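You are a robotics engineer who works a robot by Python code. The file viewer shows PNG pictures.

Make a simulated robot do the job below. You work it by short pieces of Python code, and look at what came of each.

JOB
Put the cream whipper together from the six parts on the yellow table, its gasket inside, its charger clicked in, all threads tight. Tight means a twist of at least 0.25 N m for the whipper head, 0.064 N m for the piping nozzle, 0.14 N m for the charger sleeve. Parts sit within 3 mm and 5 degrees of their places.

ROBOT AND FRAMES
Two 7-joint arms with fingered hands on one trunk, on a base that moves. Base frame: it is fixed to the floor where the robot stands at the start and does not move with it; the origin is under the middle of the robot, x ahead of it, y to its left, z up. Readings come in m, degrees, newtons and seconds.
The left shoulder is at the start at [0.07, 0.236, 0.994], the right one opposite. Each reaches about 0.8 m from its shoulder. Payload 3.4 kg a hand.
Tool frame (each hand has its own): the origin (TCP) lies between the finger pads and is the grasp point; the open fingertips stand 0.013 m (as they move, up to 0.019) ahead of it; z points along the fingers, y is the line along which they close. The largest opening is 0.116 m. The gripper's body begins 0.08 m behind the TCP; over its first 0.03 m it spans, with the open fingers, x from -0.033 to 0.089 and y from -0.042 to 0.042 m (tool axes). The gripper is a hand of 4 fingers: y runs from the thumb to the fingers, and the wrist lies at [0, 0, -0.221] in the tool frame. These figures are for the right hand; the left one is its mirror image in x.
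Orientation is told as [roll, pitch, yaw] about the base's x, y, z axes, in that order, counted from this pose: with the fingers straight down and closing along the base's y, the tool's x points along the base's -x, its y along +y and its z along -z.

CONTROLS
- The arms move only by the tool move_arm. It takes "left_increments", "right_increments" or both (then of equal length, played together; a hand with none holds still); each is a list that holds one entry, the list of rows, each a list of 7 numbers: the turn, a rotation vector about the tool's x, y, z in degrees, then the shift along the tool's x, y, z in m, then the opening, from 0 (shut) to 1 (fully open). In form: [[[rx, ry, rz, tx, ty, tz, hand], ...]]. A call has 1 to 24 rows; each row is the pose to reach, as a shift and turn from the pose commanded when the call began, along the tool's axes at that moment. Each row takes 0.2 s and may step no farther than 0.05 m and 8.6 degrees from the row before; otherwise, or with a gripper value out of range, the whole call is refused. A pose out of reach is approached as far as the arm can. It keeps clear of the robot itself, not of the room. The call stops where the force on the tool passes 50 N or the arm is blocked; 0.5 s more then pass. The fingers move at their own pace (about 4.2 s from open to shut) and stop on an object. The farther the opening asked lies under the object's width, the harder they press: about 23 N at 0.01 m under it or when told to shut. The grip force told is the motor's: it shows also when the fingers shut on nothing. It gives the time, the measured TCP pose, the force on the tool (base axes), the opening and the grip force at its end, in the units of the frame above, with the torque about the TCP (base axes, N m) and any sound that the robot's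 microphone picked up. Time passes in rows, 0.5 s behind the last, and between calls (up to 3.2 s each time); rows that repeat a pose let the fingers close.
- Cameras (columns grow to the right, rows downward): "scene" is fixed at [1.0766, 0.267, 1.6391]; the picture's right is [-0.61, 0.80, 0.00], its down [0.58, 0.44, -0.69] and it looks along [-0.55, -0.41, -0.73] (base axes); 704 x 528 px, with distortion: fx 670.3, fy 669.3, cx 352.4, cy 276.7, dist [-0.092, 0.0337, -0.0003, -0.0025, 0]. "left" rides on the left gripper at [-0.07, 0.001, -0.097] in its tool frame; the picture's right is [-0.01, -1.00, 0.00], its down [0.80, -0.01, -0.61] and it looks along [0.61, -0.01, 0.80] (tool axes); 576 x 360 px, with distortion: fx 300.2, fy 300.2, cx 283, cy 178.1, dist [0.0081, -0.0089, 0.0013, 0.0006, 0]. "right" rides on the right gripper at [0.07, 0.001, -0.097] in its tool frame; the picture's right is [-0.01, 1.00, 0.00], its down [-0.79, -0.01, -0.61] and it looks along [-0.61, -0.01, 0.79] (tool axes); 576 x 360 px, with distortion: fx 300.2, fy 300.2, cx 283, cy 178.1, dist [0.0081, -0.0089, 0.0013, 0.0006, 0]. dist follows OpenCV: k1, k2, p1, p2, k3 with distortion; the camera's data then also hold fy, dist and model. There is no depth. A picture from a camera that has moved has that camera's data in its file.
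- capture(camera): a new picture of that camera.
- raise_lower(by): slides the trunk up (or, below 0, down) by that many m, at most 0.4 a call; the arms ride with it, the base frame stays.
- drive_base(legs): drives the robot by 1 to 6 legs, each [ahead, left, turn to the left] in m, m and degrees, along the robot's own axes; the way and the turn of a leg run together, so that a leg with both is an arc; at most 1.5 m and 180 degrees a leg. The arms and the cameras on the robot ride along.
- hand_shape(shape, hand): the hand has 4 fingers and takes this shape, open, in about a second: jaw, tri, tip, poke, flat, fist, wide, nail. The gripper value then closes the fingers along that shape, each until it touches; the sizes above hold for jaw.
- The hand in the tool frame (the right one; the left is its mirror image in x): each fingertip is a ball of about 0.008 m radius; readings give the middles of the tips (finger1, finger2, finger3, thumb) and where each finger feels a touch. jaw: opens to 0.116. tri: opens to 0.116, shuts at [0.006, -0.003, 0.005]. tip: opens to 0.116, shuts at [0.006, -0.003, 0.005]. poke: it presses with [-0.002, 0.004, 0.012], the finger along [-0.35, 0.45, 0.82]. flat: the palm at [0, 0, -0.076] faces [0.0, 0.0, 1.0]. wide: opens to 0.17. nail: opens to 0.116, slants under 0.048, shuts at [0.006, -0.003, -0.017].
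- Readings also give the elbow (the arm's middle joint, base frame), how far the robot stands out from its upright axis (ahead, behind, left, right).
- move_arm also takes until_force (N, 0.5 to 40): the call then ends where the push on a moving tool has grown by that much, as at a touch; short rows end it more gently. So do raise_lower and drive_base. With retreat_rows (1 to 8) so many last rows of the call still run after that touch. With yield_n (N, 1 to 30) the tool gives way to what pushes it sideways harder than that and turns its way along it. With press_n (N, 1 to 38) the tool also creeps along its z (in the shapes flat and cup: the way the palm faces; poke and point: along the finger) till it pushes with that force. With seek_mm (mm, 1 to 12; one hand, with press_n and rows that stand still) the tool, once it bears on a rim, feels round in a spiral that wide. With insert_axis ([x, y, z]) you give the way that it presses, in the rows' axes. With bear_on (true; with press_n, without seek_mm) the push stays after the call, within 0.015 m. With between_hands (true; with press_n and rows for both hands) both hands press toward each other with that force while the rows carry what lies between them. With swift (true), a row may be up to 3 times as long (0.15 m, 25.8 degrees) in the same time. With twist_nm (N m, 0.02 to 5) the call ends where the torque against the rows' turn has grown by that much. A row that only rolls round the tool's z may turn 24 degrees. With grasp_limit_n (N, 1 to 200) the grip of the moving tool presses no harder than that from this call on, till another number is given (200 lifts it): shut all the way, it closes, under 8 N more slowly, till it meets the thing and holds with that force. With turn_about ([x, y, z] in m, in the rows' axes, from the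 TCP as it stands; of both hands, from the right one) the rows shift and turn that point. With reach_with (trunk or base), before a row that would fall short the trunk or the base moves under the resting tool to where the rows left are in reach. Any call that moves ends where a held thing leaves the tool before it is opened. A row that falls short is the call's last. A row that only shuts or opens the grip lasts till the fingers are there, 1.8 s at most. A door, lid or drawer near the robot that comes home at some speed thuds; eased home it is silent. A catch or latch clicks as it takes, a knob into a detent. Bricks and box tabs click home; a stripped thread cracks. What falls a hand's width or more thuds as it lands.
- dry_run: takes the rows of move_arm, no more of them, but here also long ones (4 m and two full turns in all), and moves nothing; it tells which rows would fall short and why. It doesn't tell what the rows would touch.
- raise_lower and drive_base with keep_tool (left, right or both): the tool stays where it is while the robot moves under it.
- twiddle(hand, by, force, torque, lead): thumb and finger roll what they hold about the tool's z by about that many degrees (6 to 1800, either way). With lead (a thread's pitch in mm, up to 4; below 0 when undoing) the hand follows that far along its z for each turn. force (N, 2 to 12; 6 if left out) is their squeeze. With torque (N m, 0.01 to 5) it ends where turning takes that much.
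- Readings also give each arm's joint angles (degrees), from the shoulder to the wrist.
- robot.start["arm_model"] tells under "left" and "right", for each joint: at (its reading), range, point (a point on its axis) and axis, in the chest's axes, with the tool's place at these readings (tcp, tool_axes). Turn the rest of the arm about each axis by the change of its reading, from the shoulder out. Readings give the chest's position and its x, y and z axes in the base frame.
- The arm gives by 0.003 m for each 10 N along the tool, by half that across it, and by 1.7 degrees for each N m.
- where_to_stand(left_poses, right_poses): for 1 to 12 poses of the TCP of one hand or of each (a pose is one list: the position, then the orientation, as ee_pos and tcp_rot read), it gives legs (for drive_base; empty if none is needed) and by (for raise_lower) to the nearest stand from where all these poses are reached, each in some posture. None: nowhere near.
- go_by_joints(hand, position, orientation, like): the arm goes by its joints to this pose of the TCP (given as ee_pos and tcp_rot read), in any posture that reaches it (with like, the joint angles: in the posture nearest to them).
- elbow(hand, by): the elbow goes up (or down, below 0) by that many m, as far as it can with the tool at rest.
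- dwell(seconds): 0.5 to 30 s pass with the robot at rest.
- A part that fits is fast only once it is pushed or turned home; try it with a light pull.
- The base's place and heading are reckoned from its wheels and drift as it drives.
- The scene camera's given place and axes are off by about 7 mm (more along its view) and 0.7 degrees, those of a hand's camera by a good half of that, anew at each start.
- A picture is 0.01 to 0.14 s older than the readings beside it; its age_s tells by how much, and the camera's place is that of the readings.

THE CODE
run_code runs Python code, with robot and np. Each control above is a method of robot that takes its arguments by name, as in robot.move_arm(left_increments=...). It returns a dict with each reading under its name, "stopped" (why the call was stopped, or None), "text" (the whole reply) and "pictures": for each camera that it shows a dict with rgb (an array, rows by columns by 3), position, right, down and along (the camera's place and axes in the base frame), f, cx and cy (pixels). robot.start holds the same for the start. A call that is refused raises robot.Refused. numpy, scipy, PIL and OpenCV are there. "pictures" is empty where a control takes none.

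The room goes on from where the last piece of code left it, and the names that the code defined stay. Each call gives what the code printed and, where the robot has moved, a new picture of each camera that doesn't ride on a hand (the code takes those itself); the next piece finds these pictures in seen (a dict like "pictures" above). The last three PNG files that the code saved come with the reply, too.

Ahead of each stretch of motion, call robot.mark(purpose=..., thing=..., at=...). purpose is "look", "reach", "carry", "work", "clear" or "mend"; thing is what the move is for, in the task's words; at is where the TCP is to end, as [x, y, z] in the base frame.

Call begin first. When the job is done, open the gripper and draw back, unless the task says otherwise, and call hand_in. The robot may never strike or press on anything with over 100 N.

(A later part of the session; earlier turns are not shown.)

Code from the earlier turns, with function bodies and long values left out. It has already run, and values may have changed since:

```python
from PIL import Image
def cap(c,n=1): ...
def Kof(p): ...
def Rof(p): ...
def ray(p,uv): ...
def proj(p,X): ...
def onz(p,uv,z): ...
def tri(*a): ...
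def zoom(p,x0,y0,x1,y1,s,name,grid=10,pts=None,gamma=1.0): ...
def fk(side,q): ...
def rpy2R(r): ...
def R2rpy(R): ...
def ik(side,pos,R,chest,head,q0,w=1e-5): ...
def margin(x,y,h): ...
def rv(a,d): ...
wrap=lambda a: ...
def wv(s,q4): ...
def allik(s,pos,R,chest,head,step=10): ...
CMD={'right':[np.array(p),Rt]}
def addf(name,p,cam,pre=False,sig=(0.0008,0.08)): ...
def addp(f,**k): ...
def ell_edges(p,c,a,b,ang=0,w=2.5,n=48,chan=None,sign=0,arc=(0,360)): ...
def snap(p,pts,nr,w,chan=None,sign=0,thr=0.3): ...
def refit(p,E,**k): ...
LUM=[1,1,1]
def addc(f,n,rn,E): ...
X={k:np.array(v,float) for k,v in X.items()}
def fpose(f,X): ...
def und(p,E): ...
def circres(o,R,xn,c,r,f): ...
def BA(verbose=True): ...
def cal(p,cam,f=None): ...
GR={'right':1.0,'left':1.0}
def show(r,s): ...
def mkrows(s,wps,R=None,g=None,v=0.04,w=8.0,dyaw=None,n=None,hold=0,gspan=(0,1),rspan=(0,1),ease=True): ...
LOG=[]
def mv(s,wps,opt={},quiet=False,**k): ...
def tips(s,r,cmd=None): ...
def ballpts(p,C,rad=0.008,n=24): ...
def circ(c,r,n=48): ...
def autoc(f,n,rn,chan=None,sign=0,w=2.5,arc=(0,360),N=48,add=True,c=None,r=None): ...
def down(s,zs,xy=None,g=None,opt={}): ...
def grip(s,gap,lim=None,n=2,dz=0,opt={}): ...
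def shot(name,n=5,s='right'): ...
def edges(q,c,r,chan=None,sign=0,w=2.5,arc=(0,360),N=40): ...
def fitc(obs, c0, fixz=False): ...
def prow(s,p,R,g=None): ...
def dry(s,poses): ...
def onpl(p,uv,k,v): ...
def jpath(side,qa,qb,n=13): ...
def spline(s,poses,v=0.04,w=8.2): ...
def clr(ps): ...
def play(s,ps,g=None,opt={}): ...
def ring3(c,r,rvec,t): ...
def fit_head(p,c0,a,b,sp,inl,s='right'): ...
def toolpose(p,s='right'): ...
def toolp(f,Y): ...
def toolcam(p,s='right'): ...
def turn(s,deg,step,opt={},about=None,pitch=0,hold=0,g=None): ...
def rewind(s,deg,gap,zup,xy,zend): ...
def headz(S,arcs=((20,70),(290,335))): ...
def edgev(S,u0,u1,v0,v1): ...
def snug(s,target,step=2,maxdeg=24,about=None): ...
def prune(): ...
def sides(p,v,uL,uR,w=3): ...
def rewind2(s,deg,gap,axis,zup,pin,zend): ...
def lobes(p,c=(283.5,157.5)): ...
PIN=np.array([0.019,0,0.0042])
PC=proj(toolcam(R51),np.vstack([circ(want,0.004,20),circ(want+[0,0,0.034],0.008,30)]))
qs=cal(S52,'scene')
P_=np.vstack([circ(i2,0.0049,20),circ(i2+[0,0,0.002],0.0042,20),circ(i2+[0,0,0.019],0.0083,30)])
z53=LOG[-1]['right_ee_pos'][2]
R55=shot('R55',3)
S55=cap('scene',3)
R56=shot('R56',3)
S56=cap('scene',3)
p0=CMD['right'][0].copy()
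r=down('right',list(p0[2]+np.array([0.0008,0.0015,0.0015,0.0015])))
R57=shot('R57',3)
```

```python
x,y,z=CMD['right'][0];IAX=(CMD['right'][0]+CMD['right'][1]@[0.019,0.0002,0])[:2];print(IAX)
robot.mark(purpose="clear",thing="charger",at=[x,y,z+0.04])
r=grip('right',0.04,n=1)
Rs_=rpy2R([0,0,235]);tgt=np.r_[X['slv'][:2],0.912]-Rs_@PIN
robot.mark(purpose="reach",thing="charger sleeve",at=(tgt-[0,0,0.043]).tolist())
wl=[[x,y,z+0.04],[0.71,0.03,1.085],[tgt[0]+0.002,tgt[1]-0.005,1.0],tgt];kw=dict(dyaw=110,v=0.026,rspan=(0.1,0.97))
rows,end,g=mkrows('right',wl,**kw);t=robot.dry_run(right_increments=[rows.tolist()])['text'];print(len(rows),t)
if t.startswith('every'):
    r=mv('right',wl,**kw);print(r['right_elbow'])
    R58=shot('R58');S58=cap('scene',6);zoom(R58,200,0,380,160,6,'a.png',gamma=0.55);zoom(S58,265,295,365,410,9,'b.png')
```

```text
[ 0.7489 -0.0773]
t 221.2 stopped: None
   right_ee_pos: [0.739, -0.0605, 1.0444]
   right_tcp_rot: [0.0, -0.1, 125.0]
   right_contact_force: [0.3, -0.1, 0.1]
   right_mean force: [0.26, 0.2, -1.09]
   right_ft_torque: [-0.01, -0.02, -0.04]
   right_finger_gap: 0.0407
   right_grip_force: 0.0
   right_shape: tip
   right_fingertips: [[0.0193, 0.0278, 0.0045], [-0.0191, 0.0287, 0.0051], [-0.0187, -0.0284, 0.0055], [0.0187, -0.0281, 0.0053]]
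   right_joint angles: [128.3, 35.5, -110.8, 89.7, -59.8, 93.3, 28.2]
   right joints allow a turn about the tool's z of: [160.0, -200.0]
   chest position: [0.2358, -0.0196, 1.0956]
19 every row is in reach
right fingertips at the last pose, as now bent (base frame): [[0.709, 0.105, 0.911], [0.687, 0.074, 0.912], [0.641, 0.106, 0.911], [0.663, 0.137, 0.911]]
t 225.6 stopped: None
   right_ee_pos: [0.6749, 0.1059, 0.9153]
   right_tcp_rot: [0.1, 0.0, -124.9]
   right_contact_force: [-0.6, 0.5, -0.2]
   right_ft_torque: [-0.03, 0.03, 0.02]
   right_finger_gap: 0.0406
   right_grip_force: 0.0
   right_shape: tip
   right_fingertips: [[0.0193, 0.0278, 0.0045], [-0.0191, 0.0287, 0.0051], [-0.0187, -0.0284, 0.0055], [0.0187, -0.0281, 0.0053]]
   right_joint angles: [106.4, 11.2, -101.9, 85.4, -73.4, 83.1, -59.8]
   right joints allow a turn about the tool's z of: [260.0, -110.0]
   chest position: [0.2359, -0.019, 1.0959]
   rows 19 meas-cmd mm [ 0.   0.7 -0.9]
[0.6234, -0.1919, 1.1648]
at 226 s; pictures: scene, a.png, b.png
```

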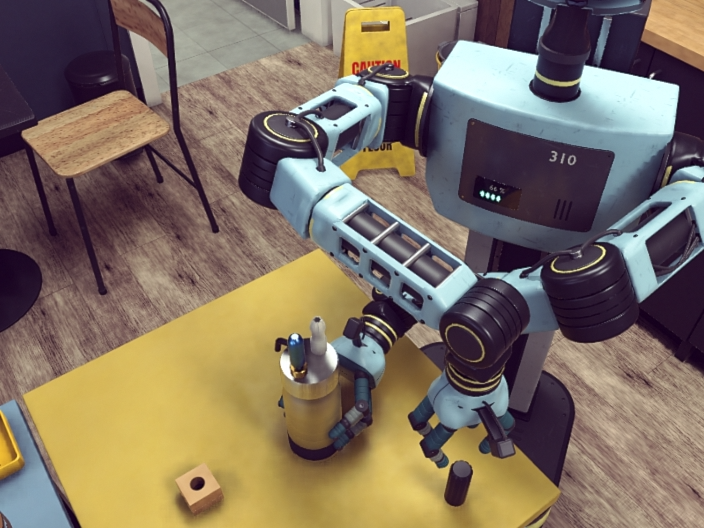

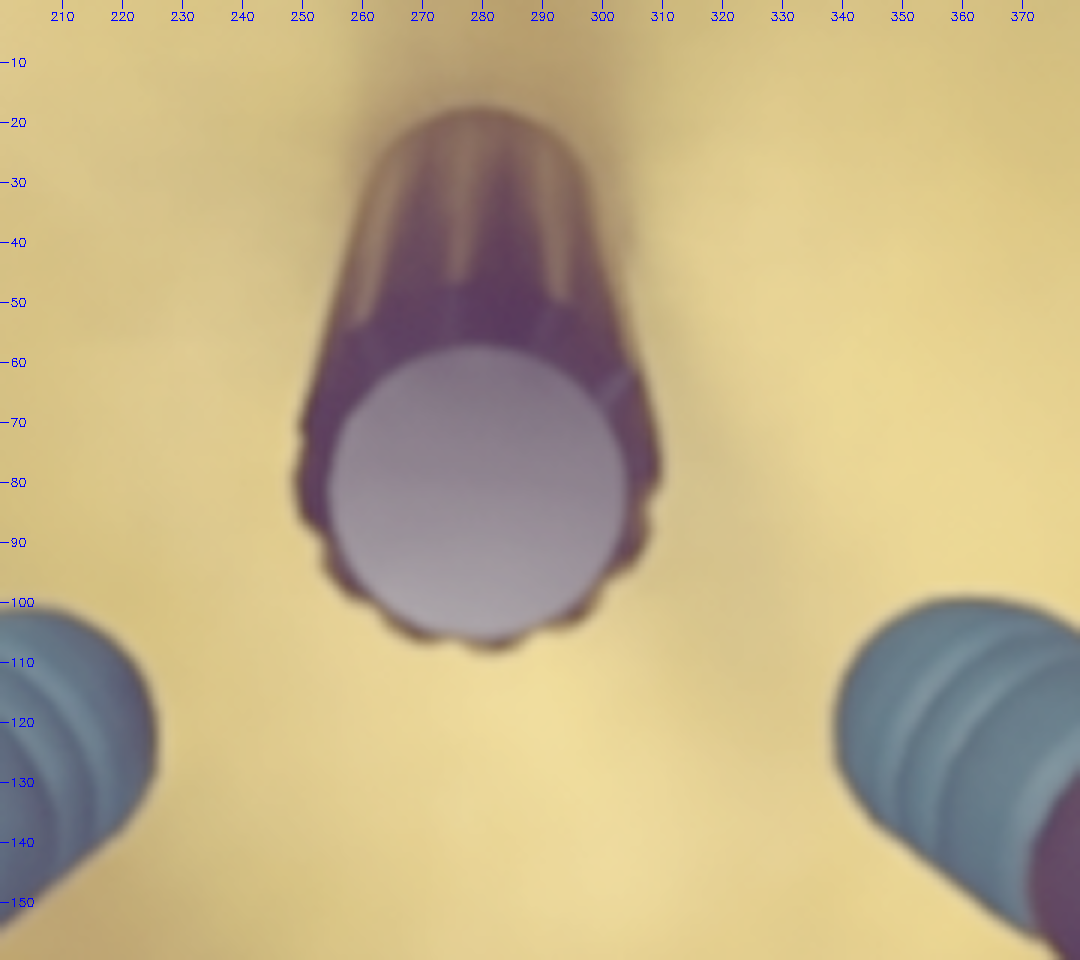

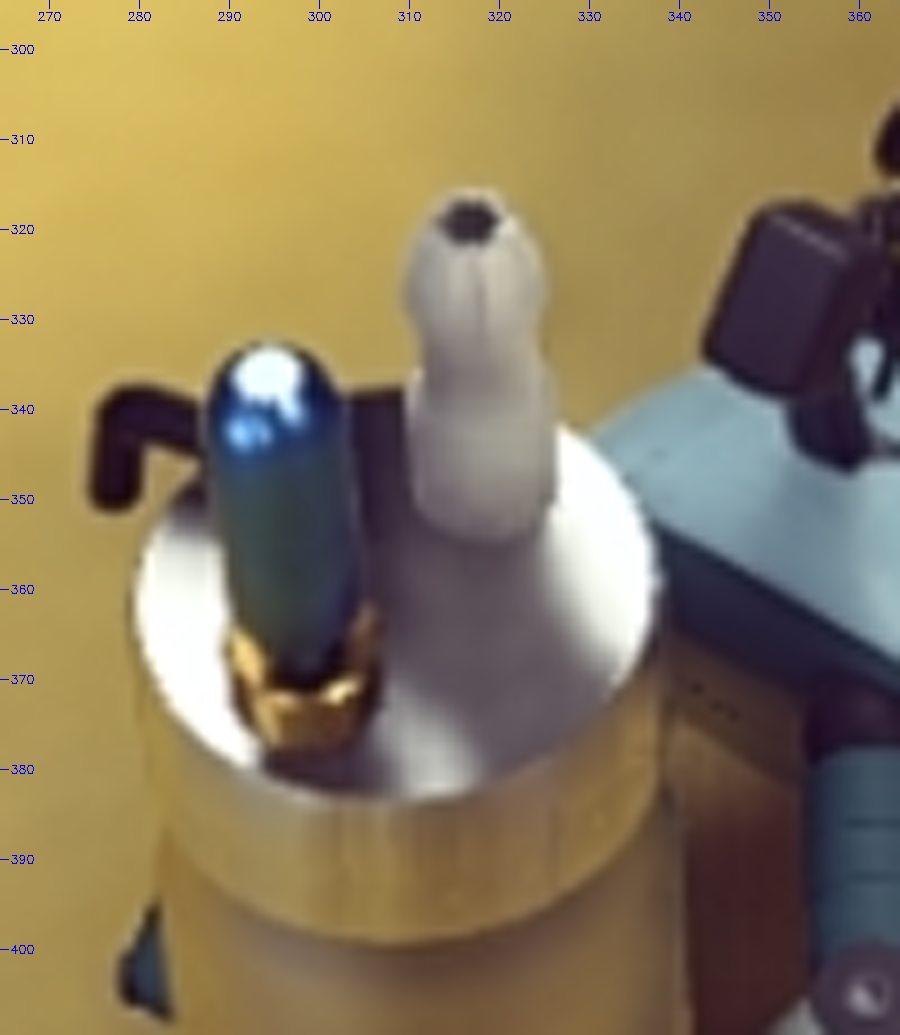

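```python
X['rs']=np.array([0.0113]);addc('R58','slv','rs',refit(R58,ell_edges(R58,np.array([279.3,81.5]),24.7,24.5,0,chan=LUM,sign=-1),chan=LUM,sign=-1));autoc('S','slv','rs',LUM,-1,w=1.5)
prune();BA(False);print(X['slv'],X['rs'],X['f_R58'])
t,Rt=toolpose(R58);rel=Rt.T@(X['slv']-toolp('R58',X));print('in tool',rel*1000)
q=cal(R58,'right','R58');print([(h,proj(q,circ(X['slv']-[0,0,h],0.014))[:,1].min().round(1),proj(q,circ(X['slv']-[0,0,h],0.014))[:,1].max().round(1)) for h in (0.003,0.005,0.007,0.074)])
want=np.array([0.0194,0.0,0.0042-0.009]);tgt=CMD['right'][0]+Rt@(rel-want);print(tgt-CMD['right'][0])
assert np.linalg.norm((tgt-CMD['right'][0])[:2])<0.004 and abs(X['f_R58'][:3]).max()<0.002
r=mv('right',tgt,v=0.014)
R59=shot('R59');PS=proj(toolcam(R59),np.vstack([circ(want,X['rs'][0],30),circ(want+[0,0,0.074],0.014,30)]));zoom(R59,200,20,380,180,6,'a.png',gamma=0.6,pts=PS)
def slvtop(p,c0=None):
    qq=toolcam(p);c=want.copy() if c0 is None else c0
    for w in (5,2): c,e=fitc([(qq,edges(qq,c,X['rs'][0],None,0,w=w),X['rs'][0],0)],c)
    return (c*1000).round(1),e
print(slvtop(R59))
```

```text
[0.6859 0.1211 0.8768] [0.0113] [-0.0003 -0.0004  0.0002 -0.0002  0.0002 -0.    ]
in tool [19.0418 -1.3696 40.2474]
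[(0.003, np.float64(48.9), np.float64(108.2)), (0.005, np.float64(47.7), np.float64(106.6)), (0.007, np.float64(46.6), np.float64(104.9)), (0.074, np.float64(19.3), np.float64(64.8))]
[-0.0012  0.0005 -0.0451]
t 226.9 stopped: None
   right_ee_pos: [0.673, 0.1056, 0.8702]
   right_tcp_rot: [0.1, -0.1, -124.9]
   right_contact_force: [0.4, 0.0, 0.3]
   right_ft_torque: [-0.02, -0.01, 0.0]
   right_finger_gap: 0.0406
   right_grip_force: 0.1
   right_shape: tip
   right_fingertips: [[0.0193, 0.0278, 0.0045], [-0.0191, 0.0287, 0.0051], [-0.0187, -0.0284, 0.0055], [0.0187, -0.0281, 0.0053]]
   right_joint angles: [102.3, 10.6, -104.7, 86.2, -77.0, 78.8, -58.6]
   right joints allow a turn about the tool's z of: [250.0, -110.0]
   chest position: [0.235, -0.0189, 1.0954]
   rows 5 meas-cmd mm [-0.7 -0.1 -0.9]
(array([ 22. ,   0.4, -10.6]), np.float64(0.42))
at 227 s; pictures: scene, a.png
```

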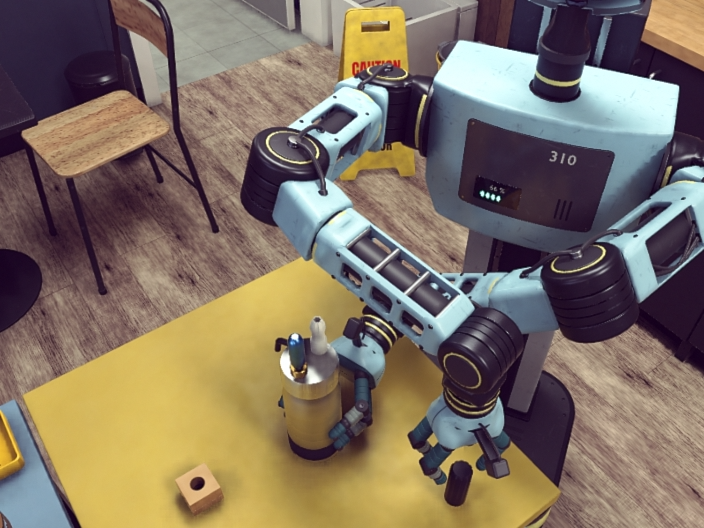

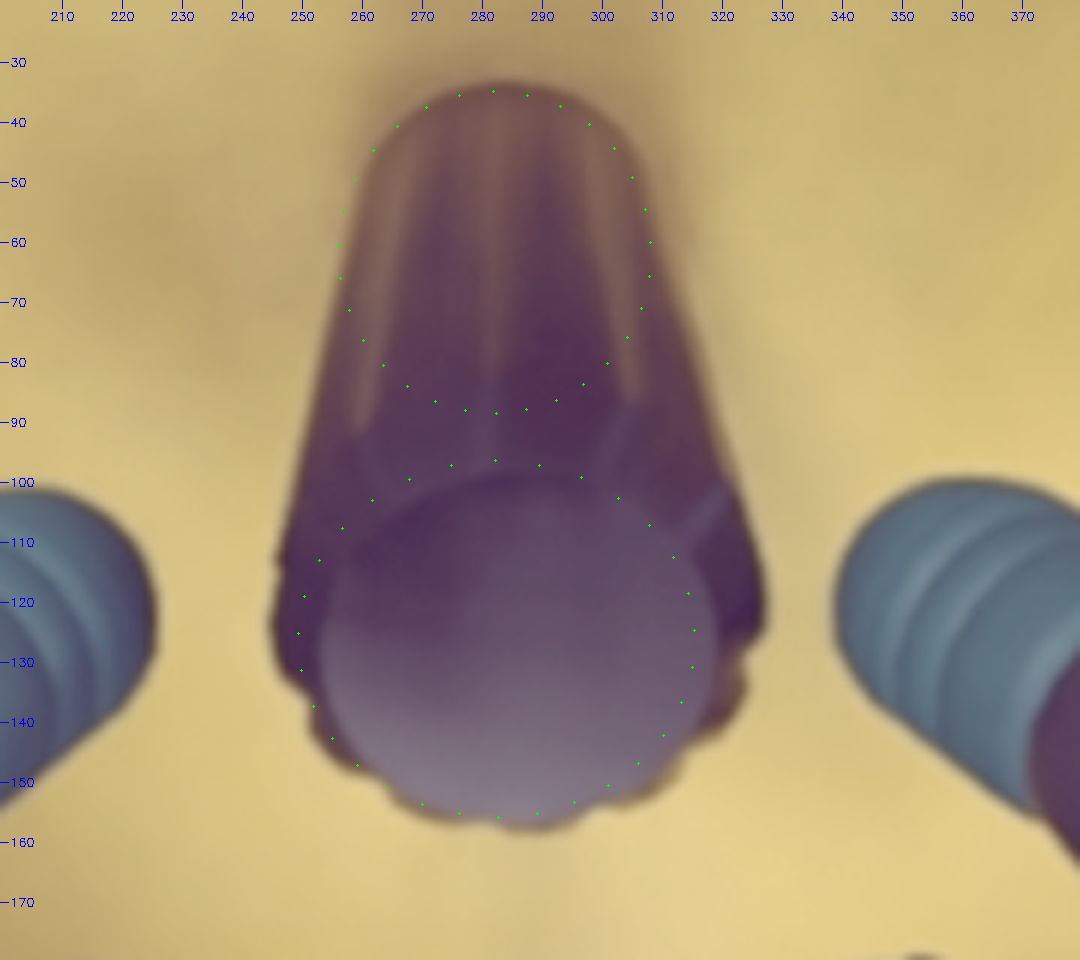

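```python
p0,R0_=CMD['right'];d=np.array([-0.0002,0.001,0])
rows=[[0,0,0,*d,GR['right']],[0,0,0,*d,0.012/0.116],[0,0,0,*d,0.012/0.116]]
r=robot.move_arm(right_increments=[np.array(rows).tolist()],grasp_limit_n=10);LOG.append(r);GR['right']=0.012/0.116;CMD['right'][0]=p0+R0_@d;show(r,'right')
R60=shot('R60',2);a=zoom(R60,220,10,350,170,6,'a.png',gamma=0.6,pts=PS)
x,y,z=CMD['right'][0];Rs2=rpy2R([0,0,320]);tgt=np.r_[IAX,1.139]-Rs2@[0.019,0,0]
wl=[[x,y,z+0.05],[x+0.004,y-0.012,1.08],[0.72,0.0,1.152],tgt];kw=dict(dyaw=85,v=0.023,rspan=(0.15,1))
rows,end,g=mkrows('right',wl,**kw);t=robot.dry_run(right_increments=[rows.tolist()])['text'];print(len(rows),t)
T=r.get('right_touch');print(T)
if t.startswith('every') and r['right_grip_force']>7 and 0.018<r['right_finger_gap']<0.03:
    robot.mark(purpose="carry",thing="charger sleeve",at=(tgt-[0,0,0.075]).tolist())
    r=mv('right',wl,**kw)
    R61=shot('R61',4);S61=cap('scene',6);b=zoom(R61,220,10,350,170,6,'a.png',gamma=0.6,pts=PS);Image.fromarray(np.hstack([a,b])).save('a.png');zoom(S61,240,250,350,390,7,'b.png',gamma=0.8)
```

```text
t 228.3 stopped: None
   right_ee_pos: [0.6735, 0.1056, 0.8703]
   right_tcp_rot: [0.1, -0.1, -124.9]
   right_contact_force: [0.5, 0.4, 0.4]
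   right_mean force: [0.39, 0.23, -0.27]
   right_ft_torque: [0.01, 0.02, 0.01]
   right_finger_gap: 0.023
   right_grip_force: 9.4
   right_shape: tip
   right_fingertips: [[0.018, 0.0193, 0.004], [-0.0188, 0.0068, -0.001], [-0.019, -0.0068, 0.0007], [0.0191, -0.0202, 0.0044]]
   right_touch: [[0.02, 0.0153, 0.0041], -, -, [0.0192, -0.0139, 0.0042]]
   right_joint angles: [102.3, 10.7, -104.8, 86.2, -77.1, 78.8, -58.7]
   right joints allow a turn about the tool's z of: [250.0, -110.0]
   chest position: [0.235, -0.0189, 1.0954]
24 right hand would fall short: row 24 (row 24: joint 6, 7 at its end (1 is at the shoulder); short by 0.004 m and 1.0 degrees; another posture of the arm reaches the last pose; with reach_with the robot looks for a place from which the rows are in reach)
right fingertips at the last pose, as now bent (base frame): [[0.762, -0.061, 1.136], [0.783, -0.096, 1.14], [0.774, -0.107, 1.14], [0.736, -0.092, 1.136]]
[[0.02, 0.0153, 0.0041], None, None, [0.0192, -0.0139, 0.0042]]
at 228 s; pictures: scene, a.png
```

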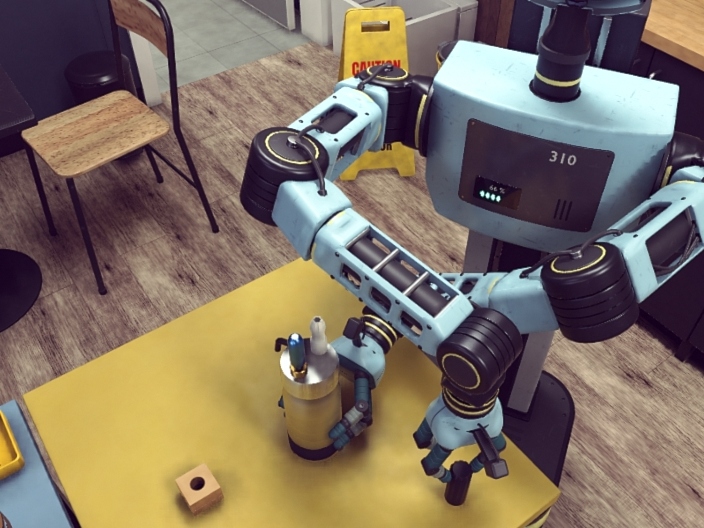

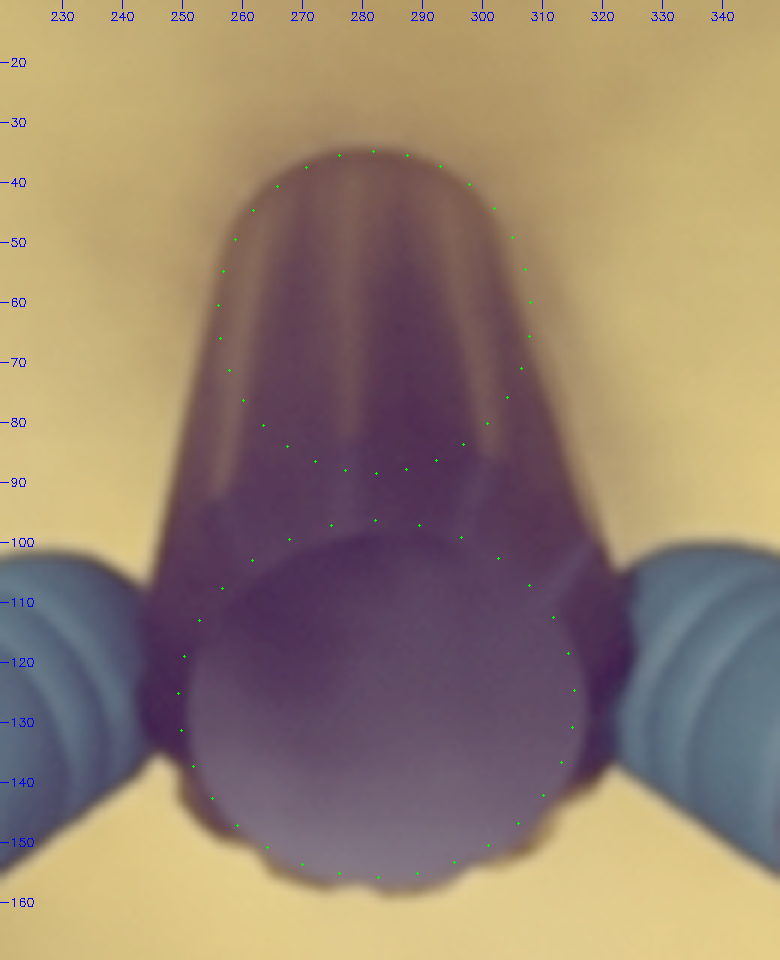

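```python
Rs2=rpy2R([0,0,305]);tgt=np.r_[IAX,1.139]-Rs2@[0.019,0,0]
wl=[[x,y,z+0.05],[x+0.004,y-0.012,1.08],[0.72,0.0,1.149],tgt];kw=dict(dyaw=70,v=0.023,rspan=(0.15,1))
rows,end,g=mkrows('right',wl,**kw);t=robot.dry_run(right_increments=[rows.tolist()])['text'];print(len(rows),t)
if t.startswith('every'):
    robot.mark(purpose="carry",thing="charger sleeve",at=(tgt-[0,0,0.075]).tolist())
    r=mv('right',wl,**kw)
    R61=shot('R61',4);S61=cap('scene',6);b=zoom(R61,220,0,350,160,6,'a.png',gamma=0.6,pts=PS);zoom(S61,240,250,350,390,7,'b.png',gamma=0.8)
```

```text
24 every row is in reach
right fingertips at the last pose, as now bent (base frame): [[0.765, -0.065, 1.136], [0.777, -0.104, 1.14], [0.765, -0.112, 1.14], [0.733, -0.088, 1.136]]
t 233.6 stopped: None
   right_ee_pos: [0.7605, -0.0947, 1.14]
   right_tcp_rot: [0.0, 0.0, -55.0]
   right_contact_force: [-0.3, -1.1, -0.5]
   right_ft_torque: [0.02, -0.01, 0.04]
   right_finger_gap: 0.023
   right_grip_force: 10.0
   right_shape: tip
   right_fingertips: [[0.018, 0.0193, 0.004], [-0.0188, 0.0068, -0.001], [-0.019, -0.0068, 0.0007], [0.0191, -0.0202, 0.0044]]
   right_touch: [[0.0201, 0.0146, 0.0033], -, -, [0.0193, -0.0136, 0.0035]]
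   right_joint angles: [125.9, 33.1, -95.6, 71.9, -65.1, 112.3, -159.2]
   right joints allow a turn about the tool's z of: [350.0, -10.0]
   chest position: [0.2358, -0.02, 1.0936]
   rows 24 meas-cmd mm [ 0.7 -1.8  1. ]
at 234 s; pictures: scene, a.png, b.png
```

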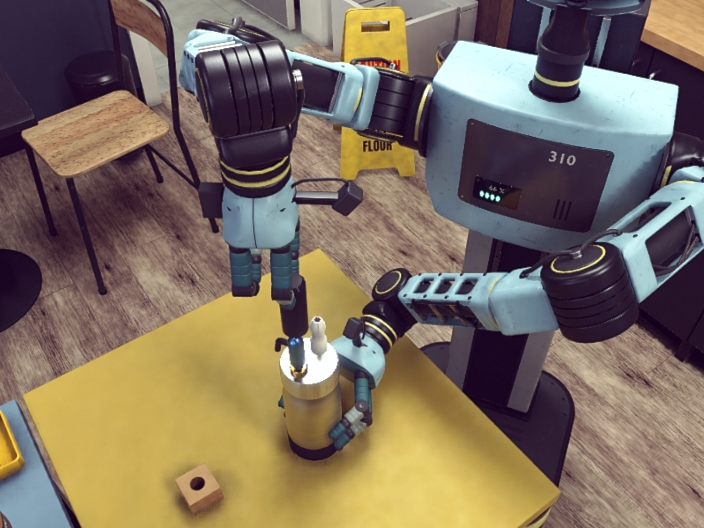

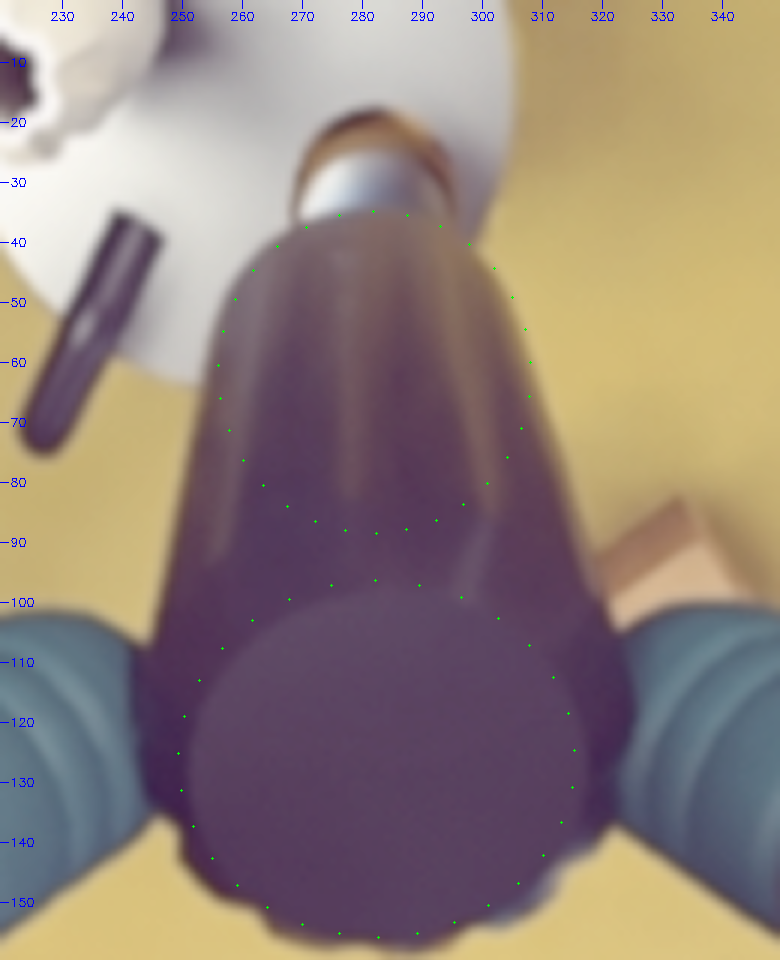

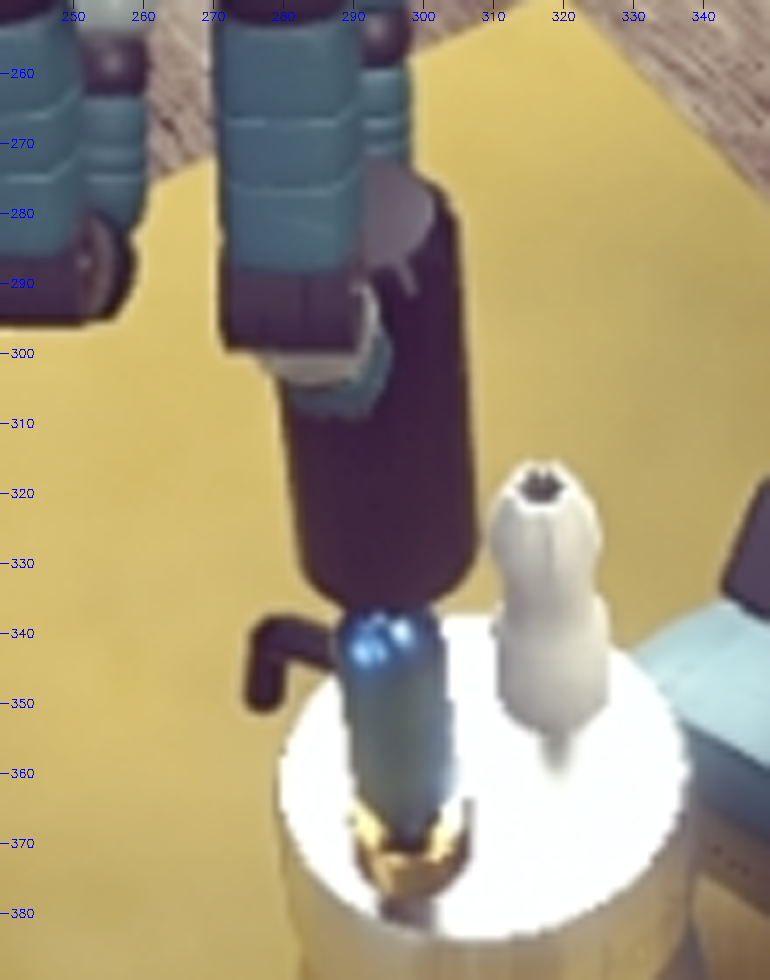

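```python
qs=cal(S61,'scene');i2=X['in2'];ax=proj(qs,[i2+[0,0,h] for h in np.linspace(-0.02,0.16,30)])[::-1]
def scene_off(S,vs,hw):
    for v in vs:
        u=np.interp(v,ax[:,1],ax[:,0]);e,m=sides(S,v,u-hw,u+hw,2.5);print('  scene v',v,e,round(m-u,2))
scene_off(S61,(305,310,315,320,325),13.2);scene_off(S61,(348,352,356),7.5)
for v,a,b in ((26,270,293),(31,269,295),(45,260,302),(55,255,306),(70,252,311),(85,249,315),(96,247,319)): print(v,sides(R61,v,a,b))
qt=toolcam(R61);print(proj(qt,[[0.0194,0,z] for z in (0.137,0.069,0.03,-0.005)]))
```

```text
scene v 305 [278.82 306.62] 1.1
  scene v 310 [279.55 306.75] 1.0
  scene v 315 [280.48 307.38] 1.25
  scene v 320 [280.72 307.52] 0.9
  scene v 325 [281.55 307.95] 1.0
  scene v 348 [288.12 303.42] -0.45
  scene v 352 [288.44 304.34] -0.25
  scene v 356 [289.37 304.27] -0.25
26 (array([269.7, 294.5]), np.float64(282.1))
31 (array([270.9, 295.1]), np.float64(283.0))
45 (array([259.3, 301.8]), np.float64(280.55))
55 (array([254.7, 306.4]), np.float64(280.55))
70 (array([251.8, 311.4]), np.float64(281.6))
85 (array([248.7, 316.1]), np.float64(282.4))
96 (array([246.6, 317.1]), np.float64(281.85))
[[281.8027  34.5928]
 [281.9603  63.0811]
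 [282.1127  90.0908]
 [282.3329 128.2484]]
at 234 s; pictures: none, as the robot has not moved
```

```python
p0=CMD['right'][0].copy()
r=down('right',list(p0[2]-np.r_[0.002,0.005,0.008,0.011,0.014,0.017,0.02,np.linspace(0.024,0.061,10),0.064,0.065]),xy=(p0+CMD['right'][1]@[-0.0012,0.0006,0])[:2],opt=dict(until_force=3))
R62=shot('R62',4);S62=cap('scene',6);zoom(R62,220,0,350,160,6,'a.png',gamma=0.6,pts=PS);zoom(S62,250,280,350,400,8,'b.png',gamma=0.8)
scene_off(S62,(354,357,360,363),12.5)
qt=toolcam(R62);t,Rt=toolpose(R62);c=Rt.T@(X['hd2']-t);E=edges(qt,c,X['rh'][0],[0,-1,1.],-1,w=4,N=120)
for it in range(2):
    c,e=fitc([(qt,E,X['rh'][0],0)],c,True);res=circres(qt['position'],Rof(qt),und(qt,E),c,X['rh'][0],300);E=E[abs(res)<0.8]
print(len(E),'inlet in tool',(c+Rt.T@(X['in2']-X['hd2']))*1000)
```

```text
t 237.8 stopped: None
   right_ee_pos: [0.7615, -0.0935, 1.0749]
   right_tcp_rot: [0.0, 0.0, -55.0]
   right_contact_force: [0.5, 0.4, 0.0]
   right_ft_torque: [-0.01, 0.0, -0.03]
   right_finger_gap: 0.023
   right_grip_force: 9.7
   right_shape: tip
   right_fingertips: [[0.018, 0.0193, 0.004], [-0.0188, 0.0068, -0.001], [-0.019, -0.0068, 0.0007], [0.0191, -0.0202, 0.0044]]
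   right_touch: [[0.02, 0.0144, 0.0043], -, -, [0.0192, -0.0138, 0.004]]
   right_joint angles: [121.8, 38.5, -98.8, 82.9, -66.9, 104.1, -156.0]
   right joints allow a turn about the tool's z of: [340.0, -10.0]
   chest position: [0.2359, -0.0199, 1.0933]
  scene v 354 [284.46 309.46] 0.1
  scene v 357 [284.68 309.48] -0.1
  scene v 360 [284.7 309.6] -0.35
  scene v 363 [285.63 310.43] 0.2
41 inlet in tool [19.0592 -0.8387 72.2164]
at 238 s; pictures: scene, a.png, b.png
```

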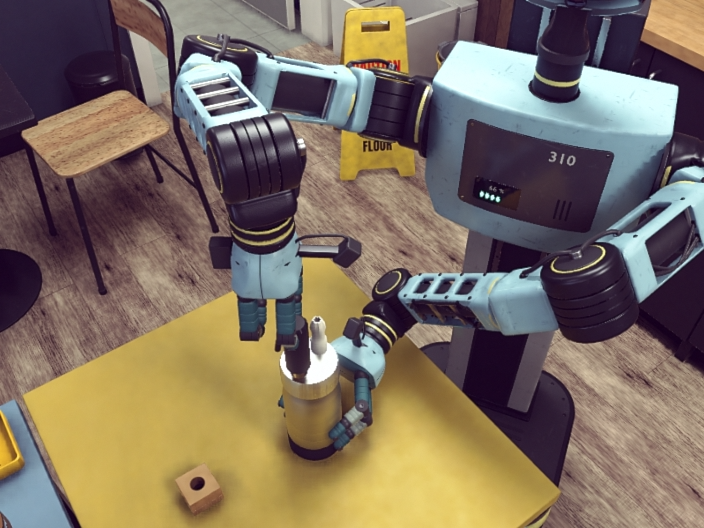

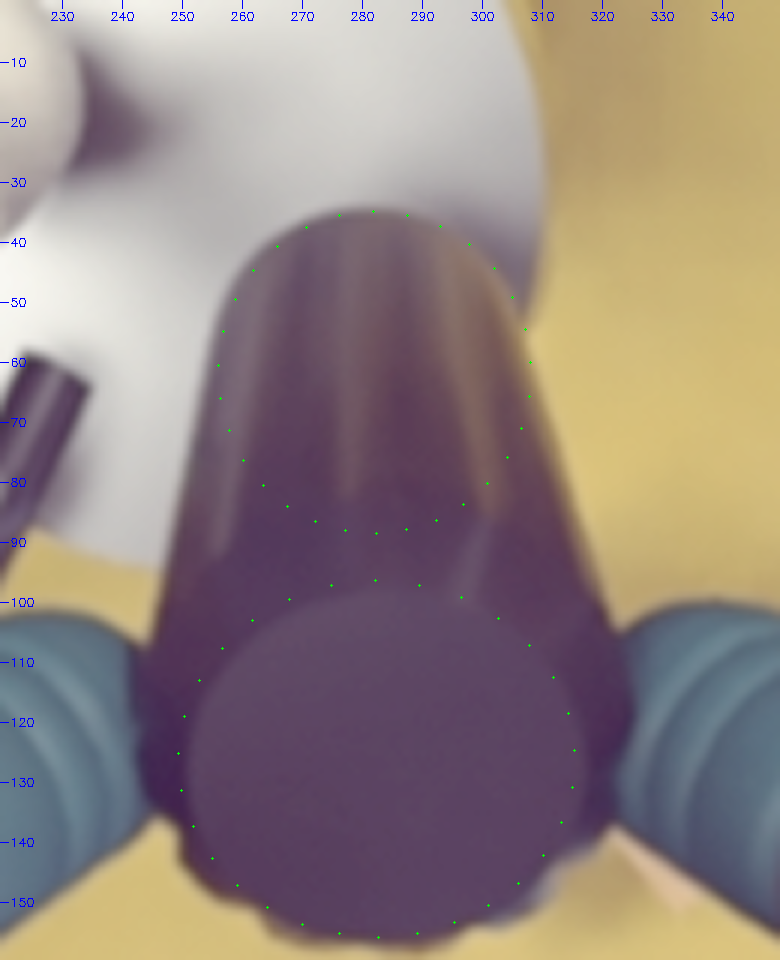

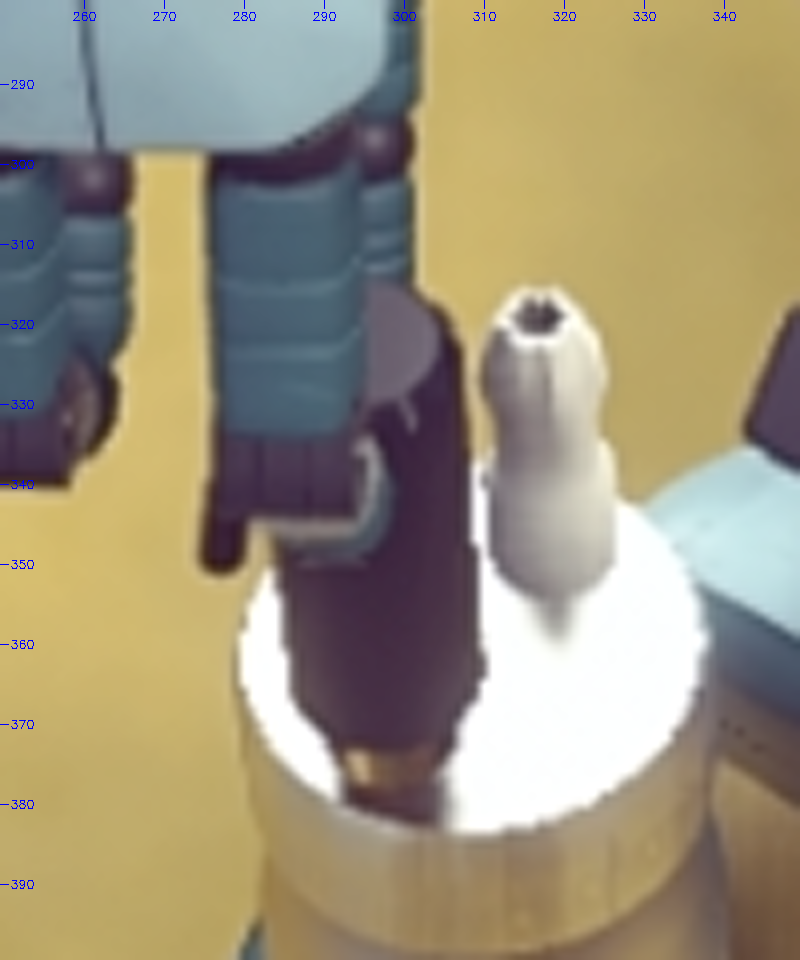

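```python
p0=CMD['right'][0].copy();z62=LOG[-1]['right_ee_pos'][2]
r=down('right',list(p0[2]-0.0008*np.arange(1,21)),opt=dict(until_force=2.5))
R63=shot('R63',3);S63=cap('scene',4);zoom(R63,220,0,350,160,6,'a.png',gamma=0.6,pts=PS);zoom(S63,250,280,350,400,8,'b.png',gamma=0.8);print('dz',r['right_ee_pos'][2]-z62)
def headgap(p,ztop=-0.0048):
    qt=toolcam(p);t,Rt=toolpose(p);c=Rt.T@(X['hd2']-t);E=edges(qt,c,X['rh'][0],[0,-1,1.],-1,w=4,N=160)
    for it in range(2):
        c,e=fitc([(qt,E,X['rh'][0],0)],c,True);res=circres(qt['position'],Rof(qt),und(qt,E),c,X['rh'][0],300);E=E[abs(res)<0.8]
    print(len(E),'inlet in tool',((c+Rt.T@(X['in2']-X['hd2']))*1000).round(1),'gap',round((c[2]-ztop-0.074)*1000,1))
headgap(R63)
```

```text
t 241.5 stopped: stopped in row 16 (right hand): the force on the tool changed by as much as was asked; the commanded pose now lies on the row's line, as far along as the tool got
   right_ee_pos: [0.7616, -0.0936, 1.0651]
   right_tcp_rot: [0.0, 0.0, -55.0]
   right_contact_force: [-0.7, 0.1, 1.1]
   right_ft_torque: [0.02, 0.02, 0.02]
   right_finger_gap: 0.0229
   right_grip_force: 9.9
   right_shape: tip
   right_fingertips: [[0.018, 0.0193, 0.004], [-0.0188, 0.0068, -0.001], [-0.019, -0.0068, 0.0007], [0.0191, -0.0202, 0.0044]]
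   right_touch: [[0.0201, 0.0135, 0.0042], -, -, [0.0199, -0.0152, 0.0044]]
   right_joint angles: [120.8, 39.4, -98.9, 84.4, -67.6, 103.0, -155.6]
   right joints allow a turn about the tool's z of: [340.0, -10.0]
   chest position: [0.2357, -0.02, 1.0932]
   stopped in row 16 (right hand): the force on the tool changed by as much as was asked; the commanded pose now lies on the row's line, as far along as the tool got
dz -0.009800000000000031
54 inlet in tool [19.7 -0.  61.4] gap 3.7
at 241 s; pictures: scene, a.png, b.png
```

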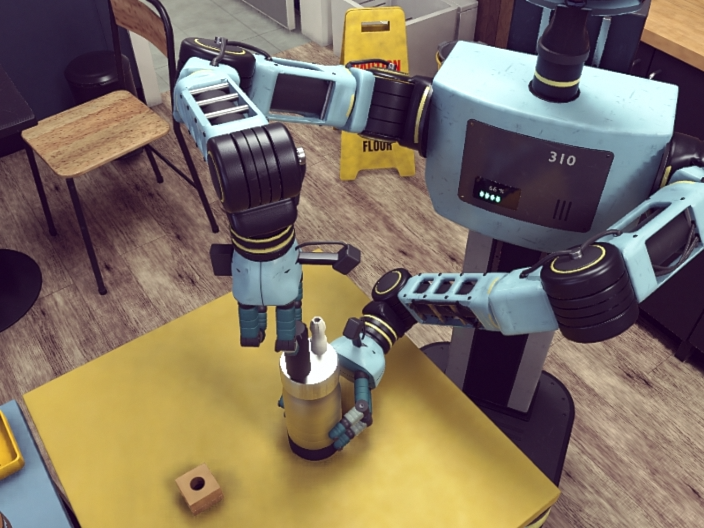

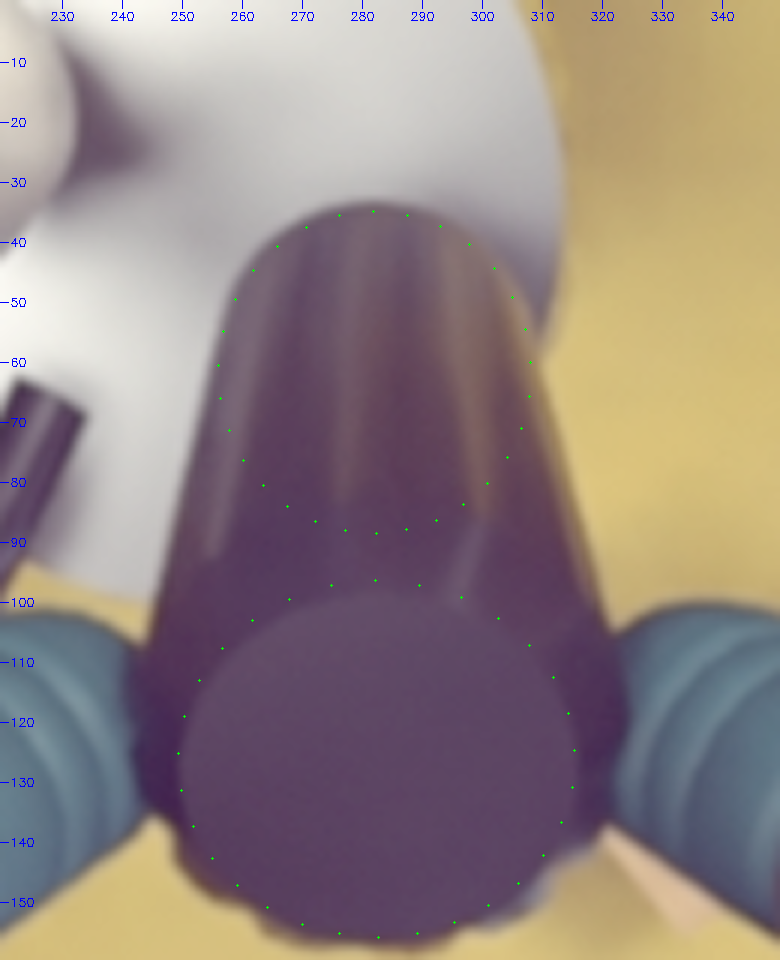

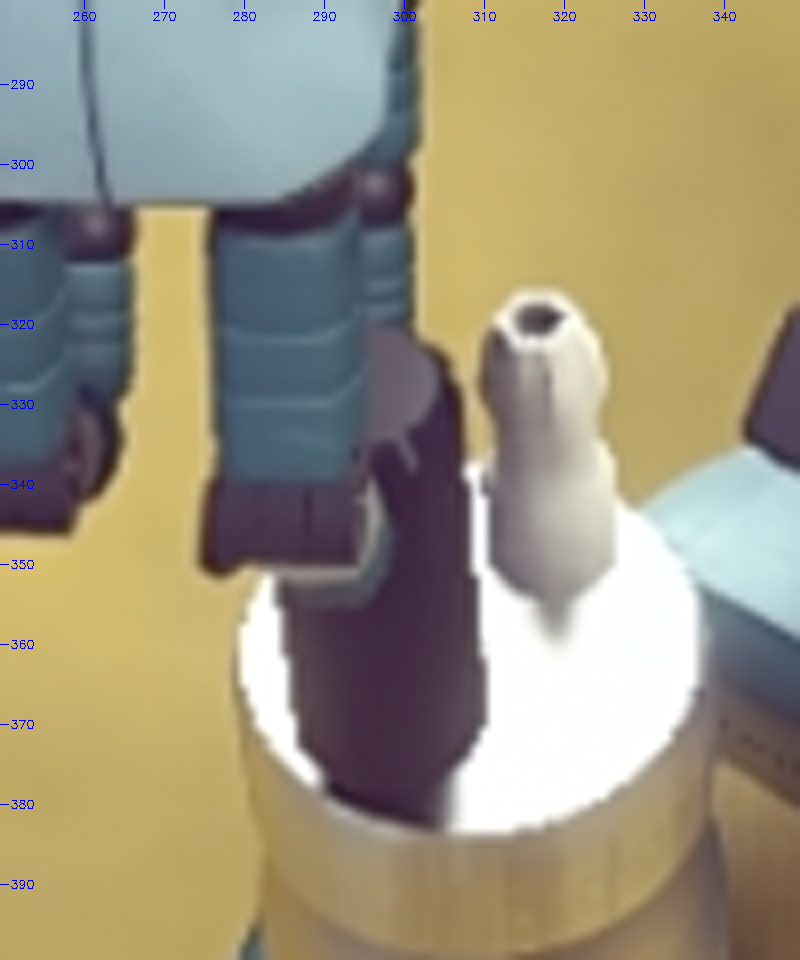

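```python
AB=[0.019,0,0];SAX=(CMD['right'][0]+CMD['right'][1]@AB)[:2];print(SAX)
robot.mark(purpose="work",thing="charger sleeve",at=[0.767,-0.085,1.063])
r=turn('right',165,8.3,about=AB,pitch=0.002,opt=dict(twist_nm=0.1))
R64=shot('R64',1);headgap(R64);ims=[zoom(R64,230,10,340,170,6,'a.png',gamma=0.6,pts=PS)]
if not r['stopped'] and np.linalg.norm(r['right_contact_force'])<5:
    r=turn('right',161,8.3,about=AB,pitch=0.0016,opt=dict(twist_nm=0.1))
    R65=shot('R65',1);headgap(R65);ims.append(zoom(R65,230,10,340,170,6,'a.png',gamma=0.6,pts=PS))
Image.fromarray(np.hstack(ims)).save('a.png');zoom(cap('scene',2),250,280,350,400,8,'b.png',gamma=0.8)
```

```text
[ 0.7501 -0.078 ]
t 245.9 stopped: None
   right_ee_pos: [0.7363, -0.0647, 1.0652]
   right_tcp_rot: [0.3, -0.1, 140.1]
   right_contact_force: [-0.6, 0.6, 1.6]
   right_ft_torque: [0.01, -0.01, 0.02]
   right_finger_gap: 0.0209
   right_grip_force: 10.2
   right_shape: tip
   right_fingertips: [[0.018, 0.0193, 0.004], [-0.0188, 0.0068, -0.001], [-0.019, -0.0068, 0.0007], [0.0193, -0.0193, 0.0053]]
   right_touch: [[0.0191, 0.0138, 0.0035], -, -, [0.0179, -0.0141, 0.0053]]
   right_joint angles: [135.2, 33.4, -117.4, 88.1, -53.6, 92.6, 10.0]
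   right joints allow a turn about the tool's z of: [170.0, -190.0]
   chest position: [0.235, -0.0197, 1.0933]
   turned 165 meas-cmd [0.7 1.1 1. ] left F,T [2.8, 0.0, 0.3] [0.05, 0.08, -0.01]
63 inlet in tool [19.6 -0.2 62.2] gap 4.6
t 250.5 stopped: None
   right_ee_pos: [0.7682, -0.0859, 1.0623]
   right_tcp_rot: [-0.2, 0.2, -20.5]
   right_contact_force: [0.4, 0.4, 1.1]
   right_ft_torque: [-0.02, 0.04, 0.02]
   right_finger_gap: 0.0212
   right_grip_force: 4.3
   right_shape: tip
   right_fingertips: [[0.0192, 0.0201, 0.004], [-0.0194, 0.0121, 0.0029], [-0.0194, -0.0133, 0.0026], [0.0193, -0.0193, 0.0053]]
   right_touch: [[0.0184, 0.0142, 0.0048], -, -, [0.0178, -0.014, 0.005]]
   right_joint angles: [139.5, 29.6, -129.0, 81.3, -47.9, 89.2, 160.7]
   right joints allow a turn about the tool's z of: [20.0, -340.0]
   chest position: [0.2352, -0.02, 1.0935]
   turned 161 meas-cmd [ 0.4 -1.1 -1.2] left F,T [-0.4, -0.6, -0.2] [-0.01, 0.08, -0.04]
35 inlet in tool [18.5  0.3 61.8] gap 4.2
at 250 s; pictures: scene, a.png, b.png
```

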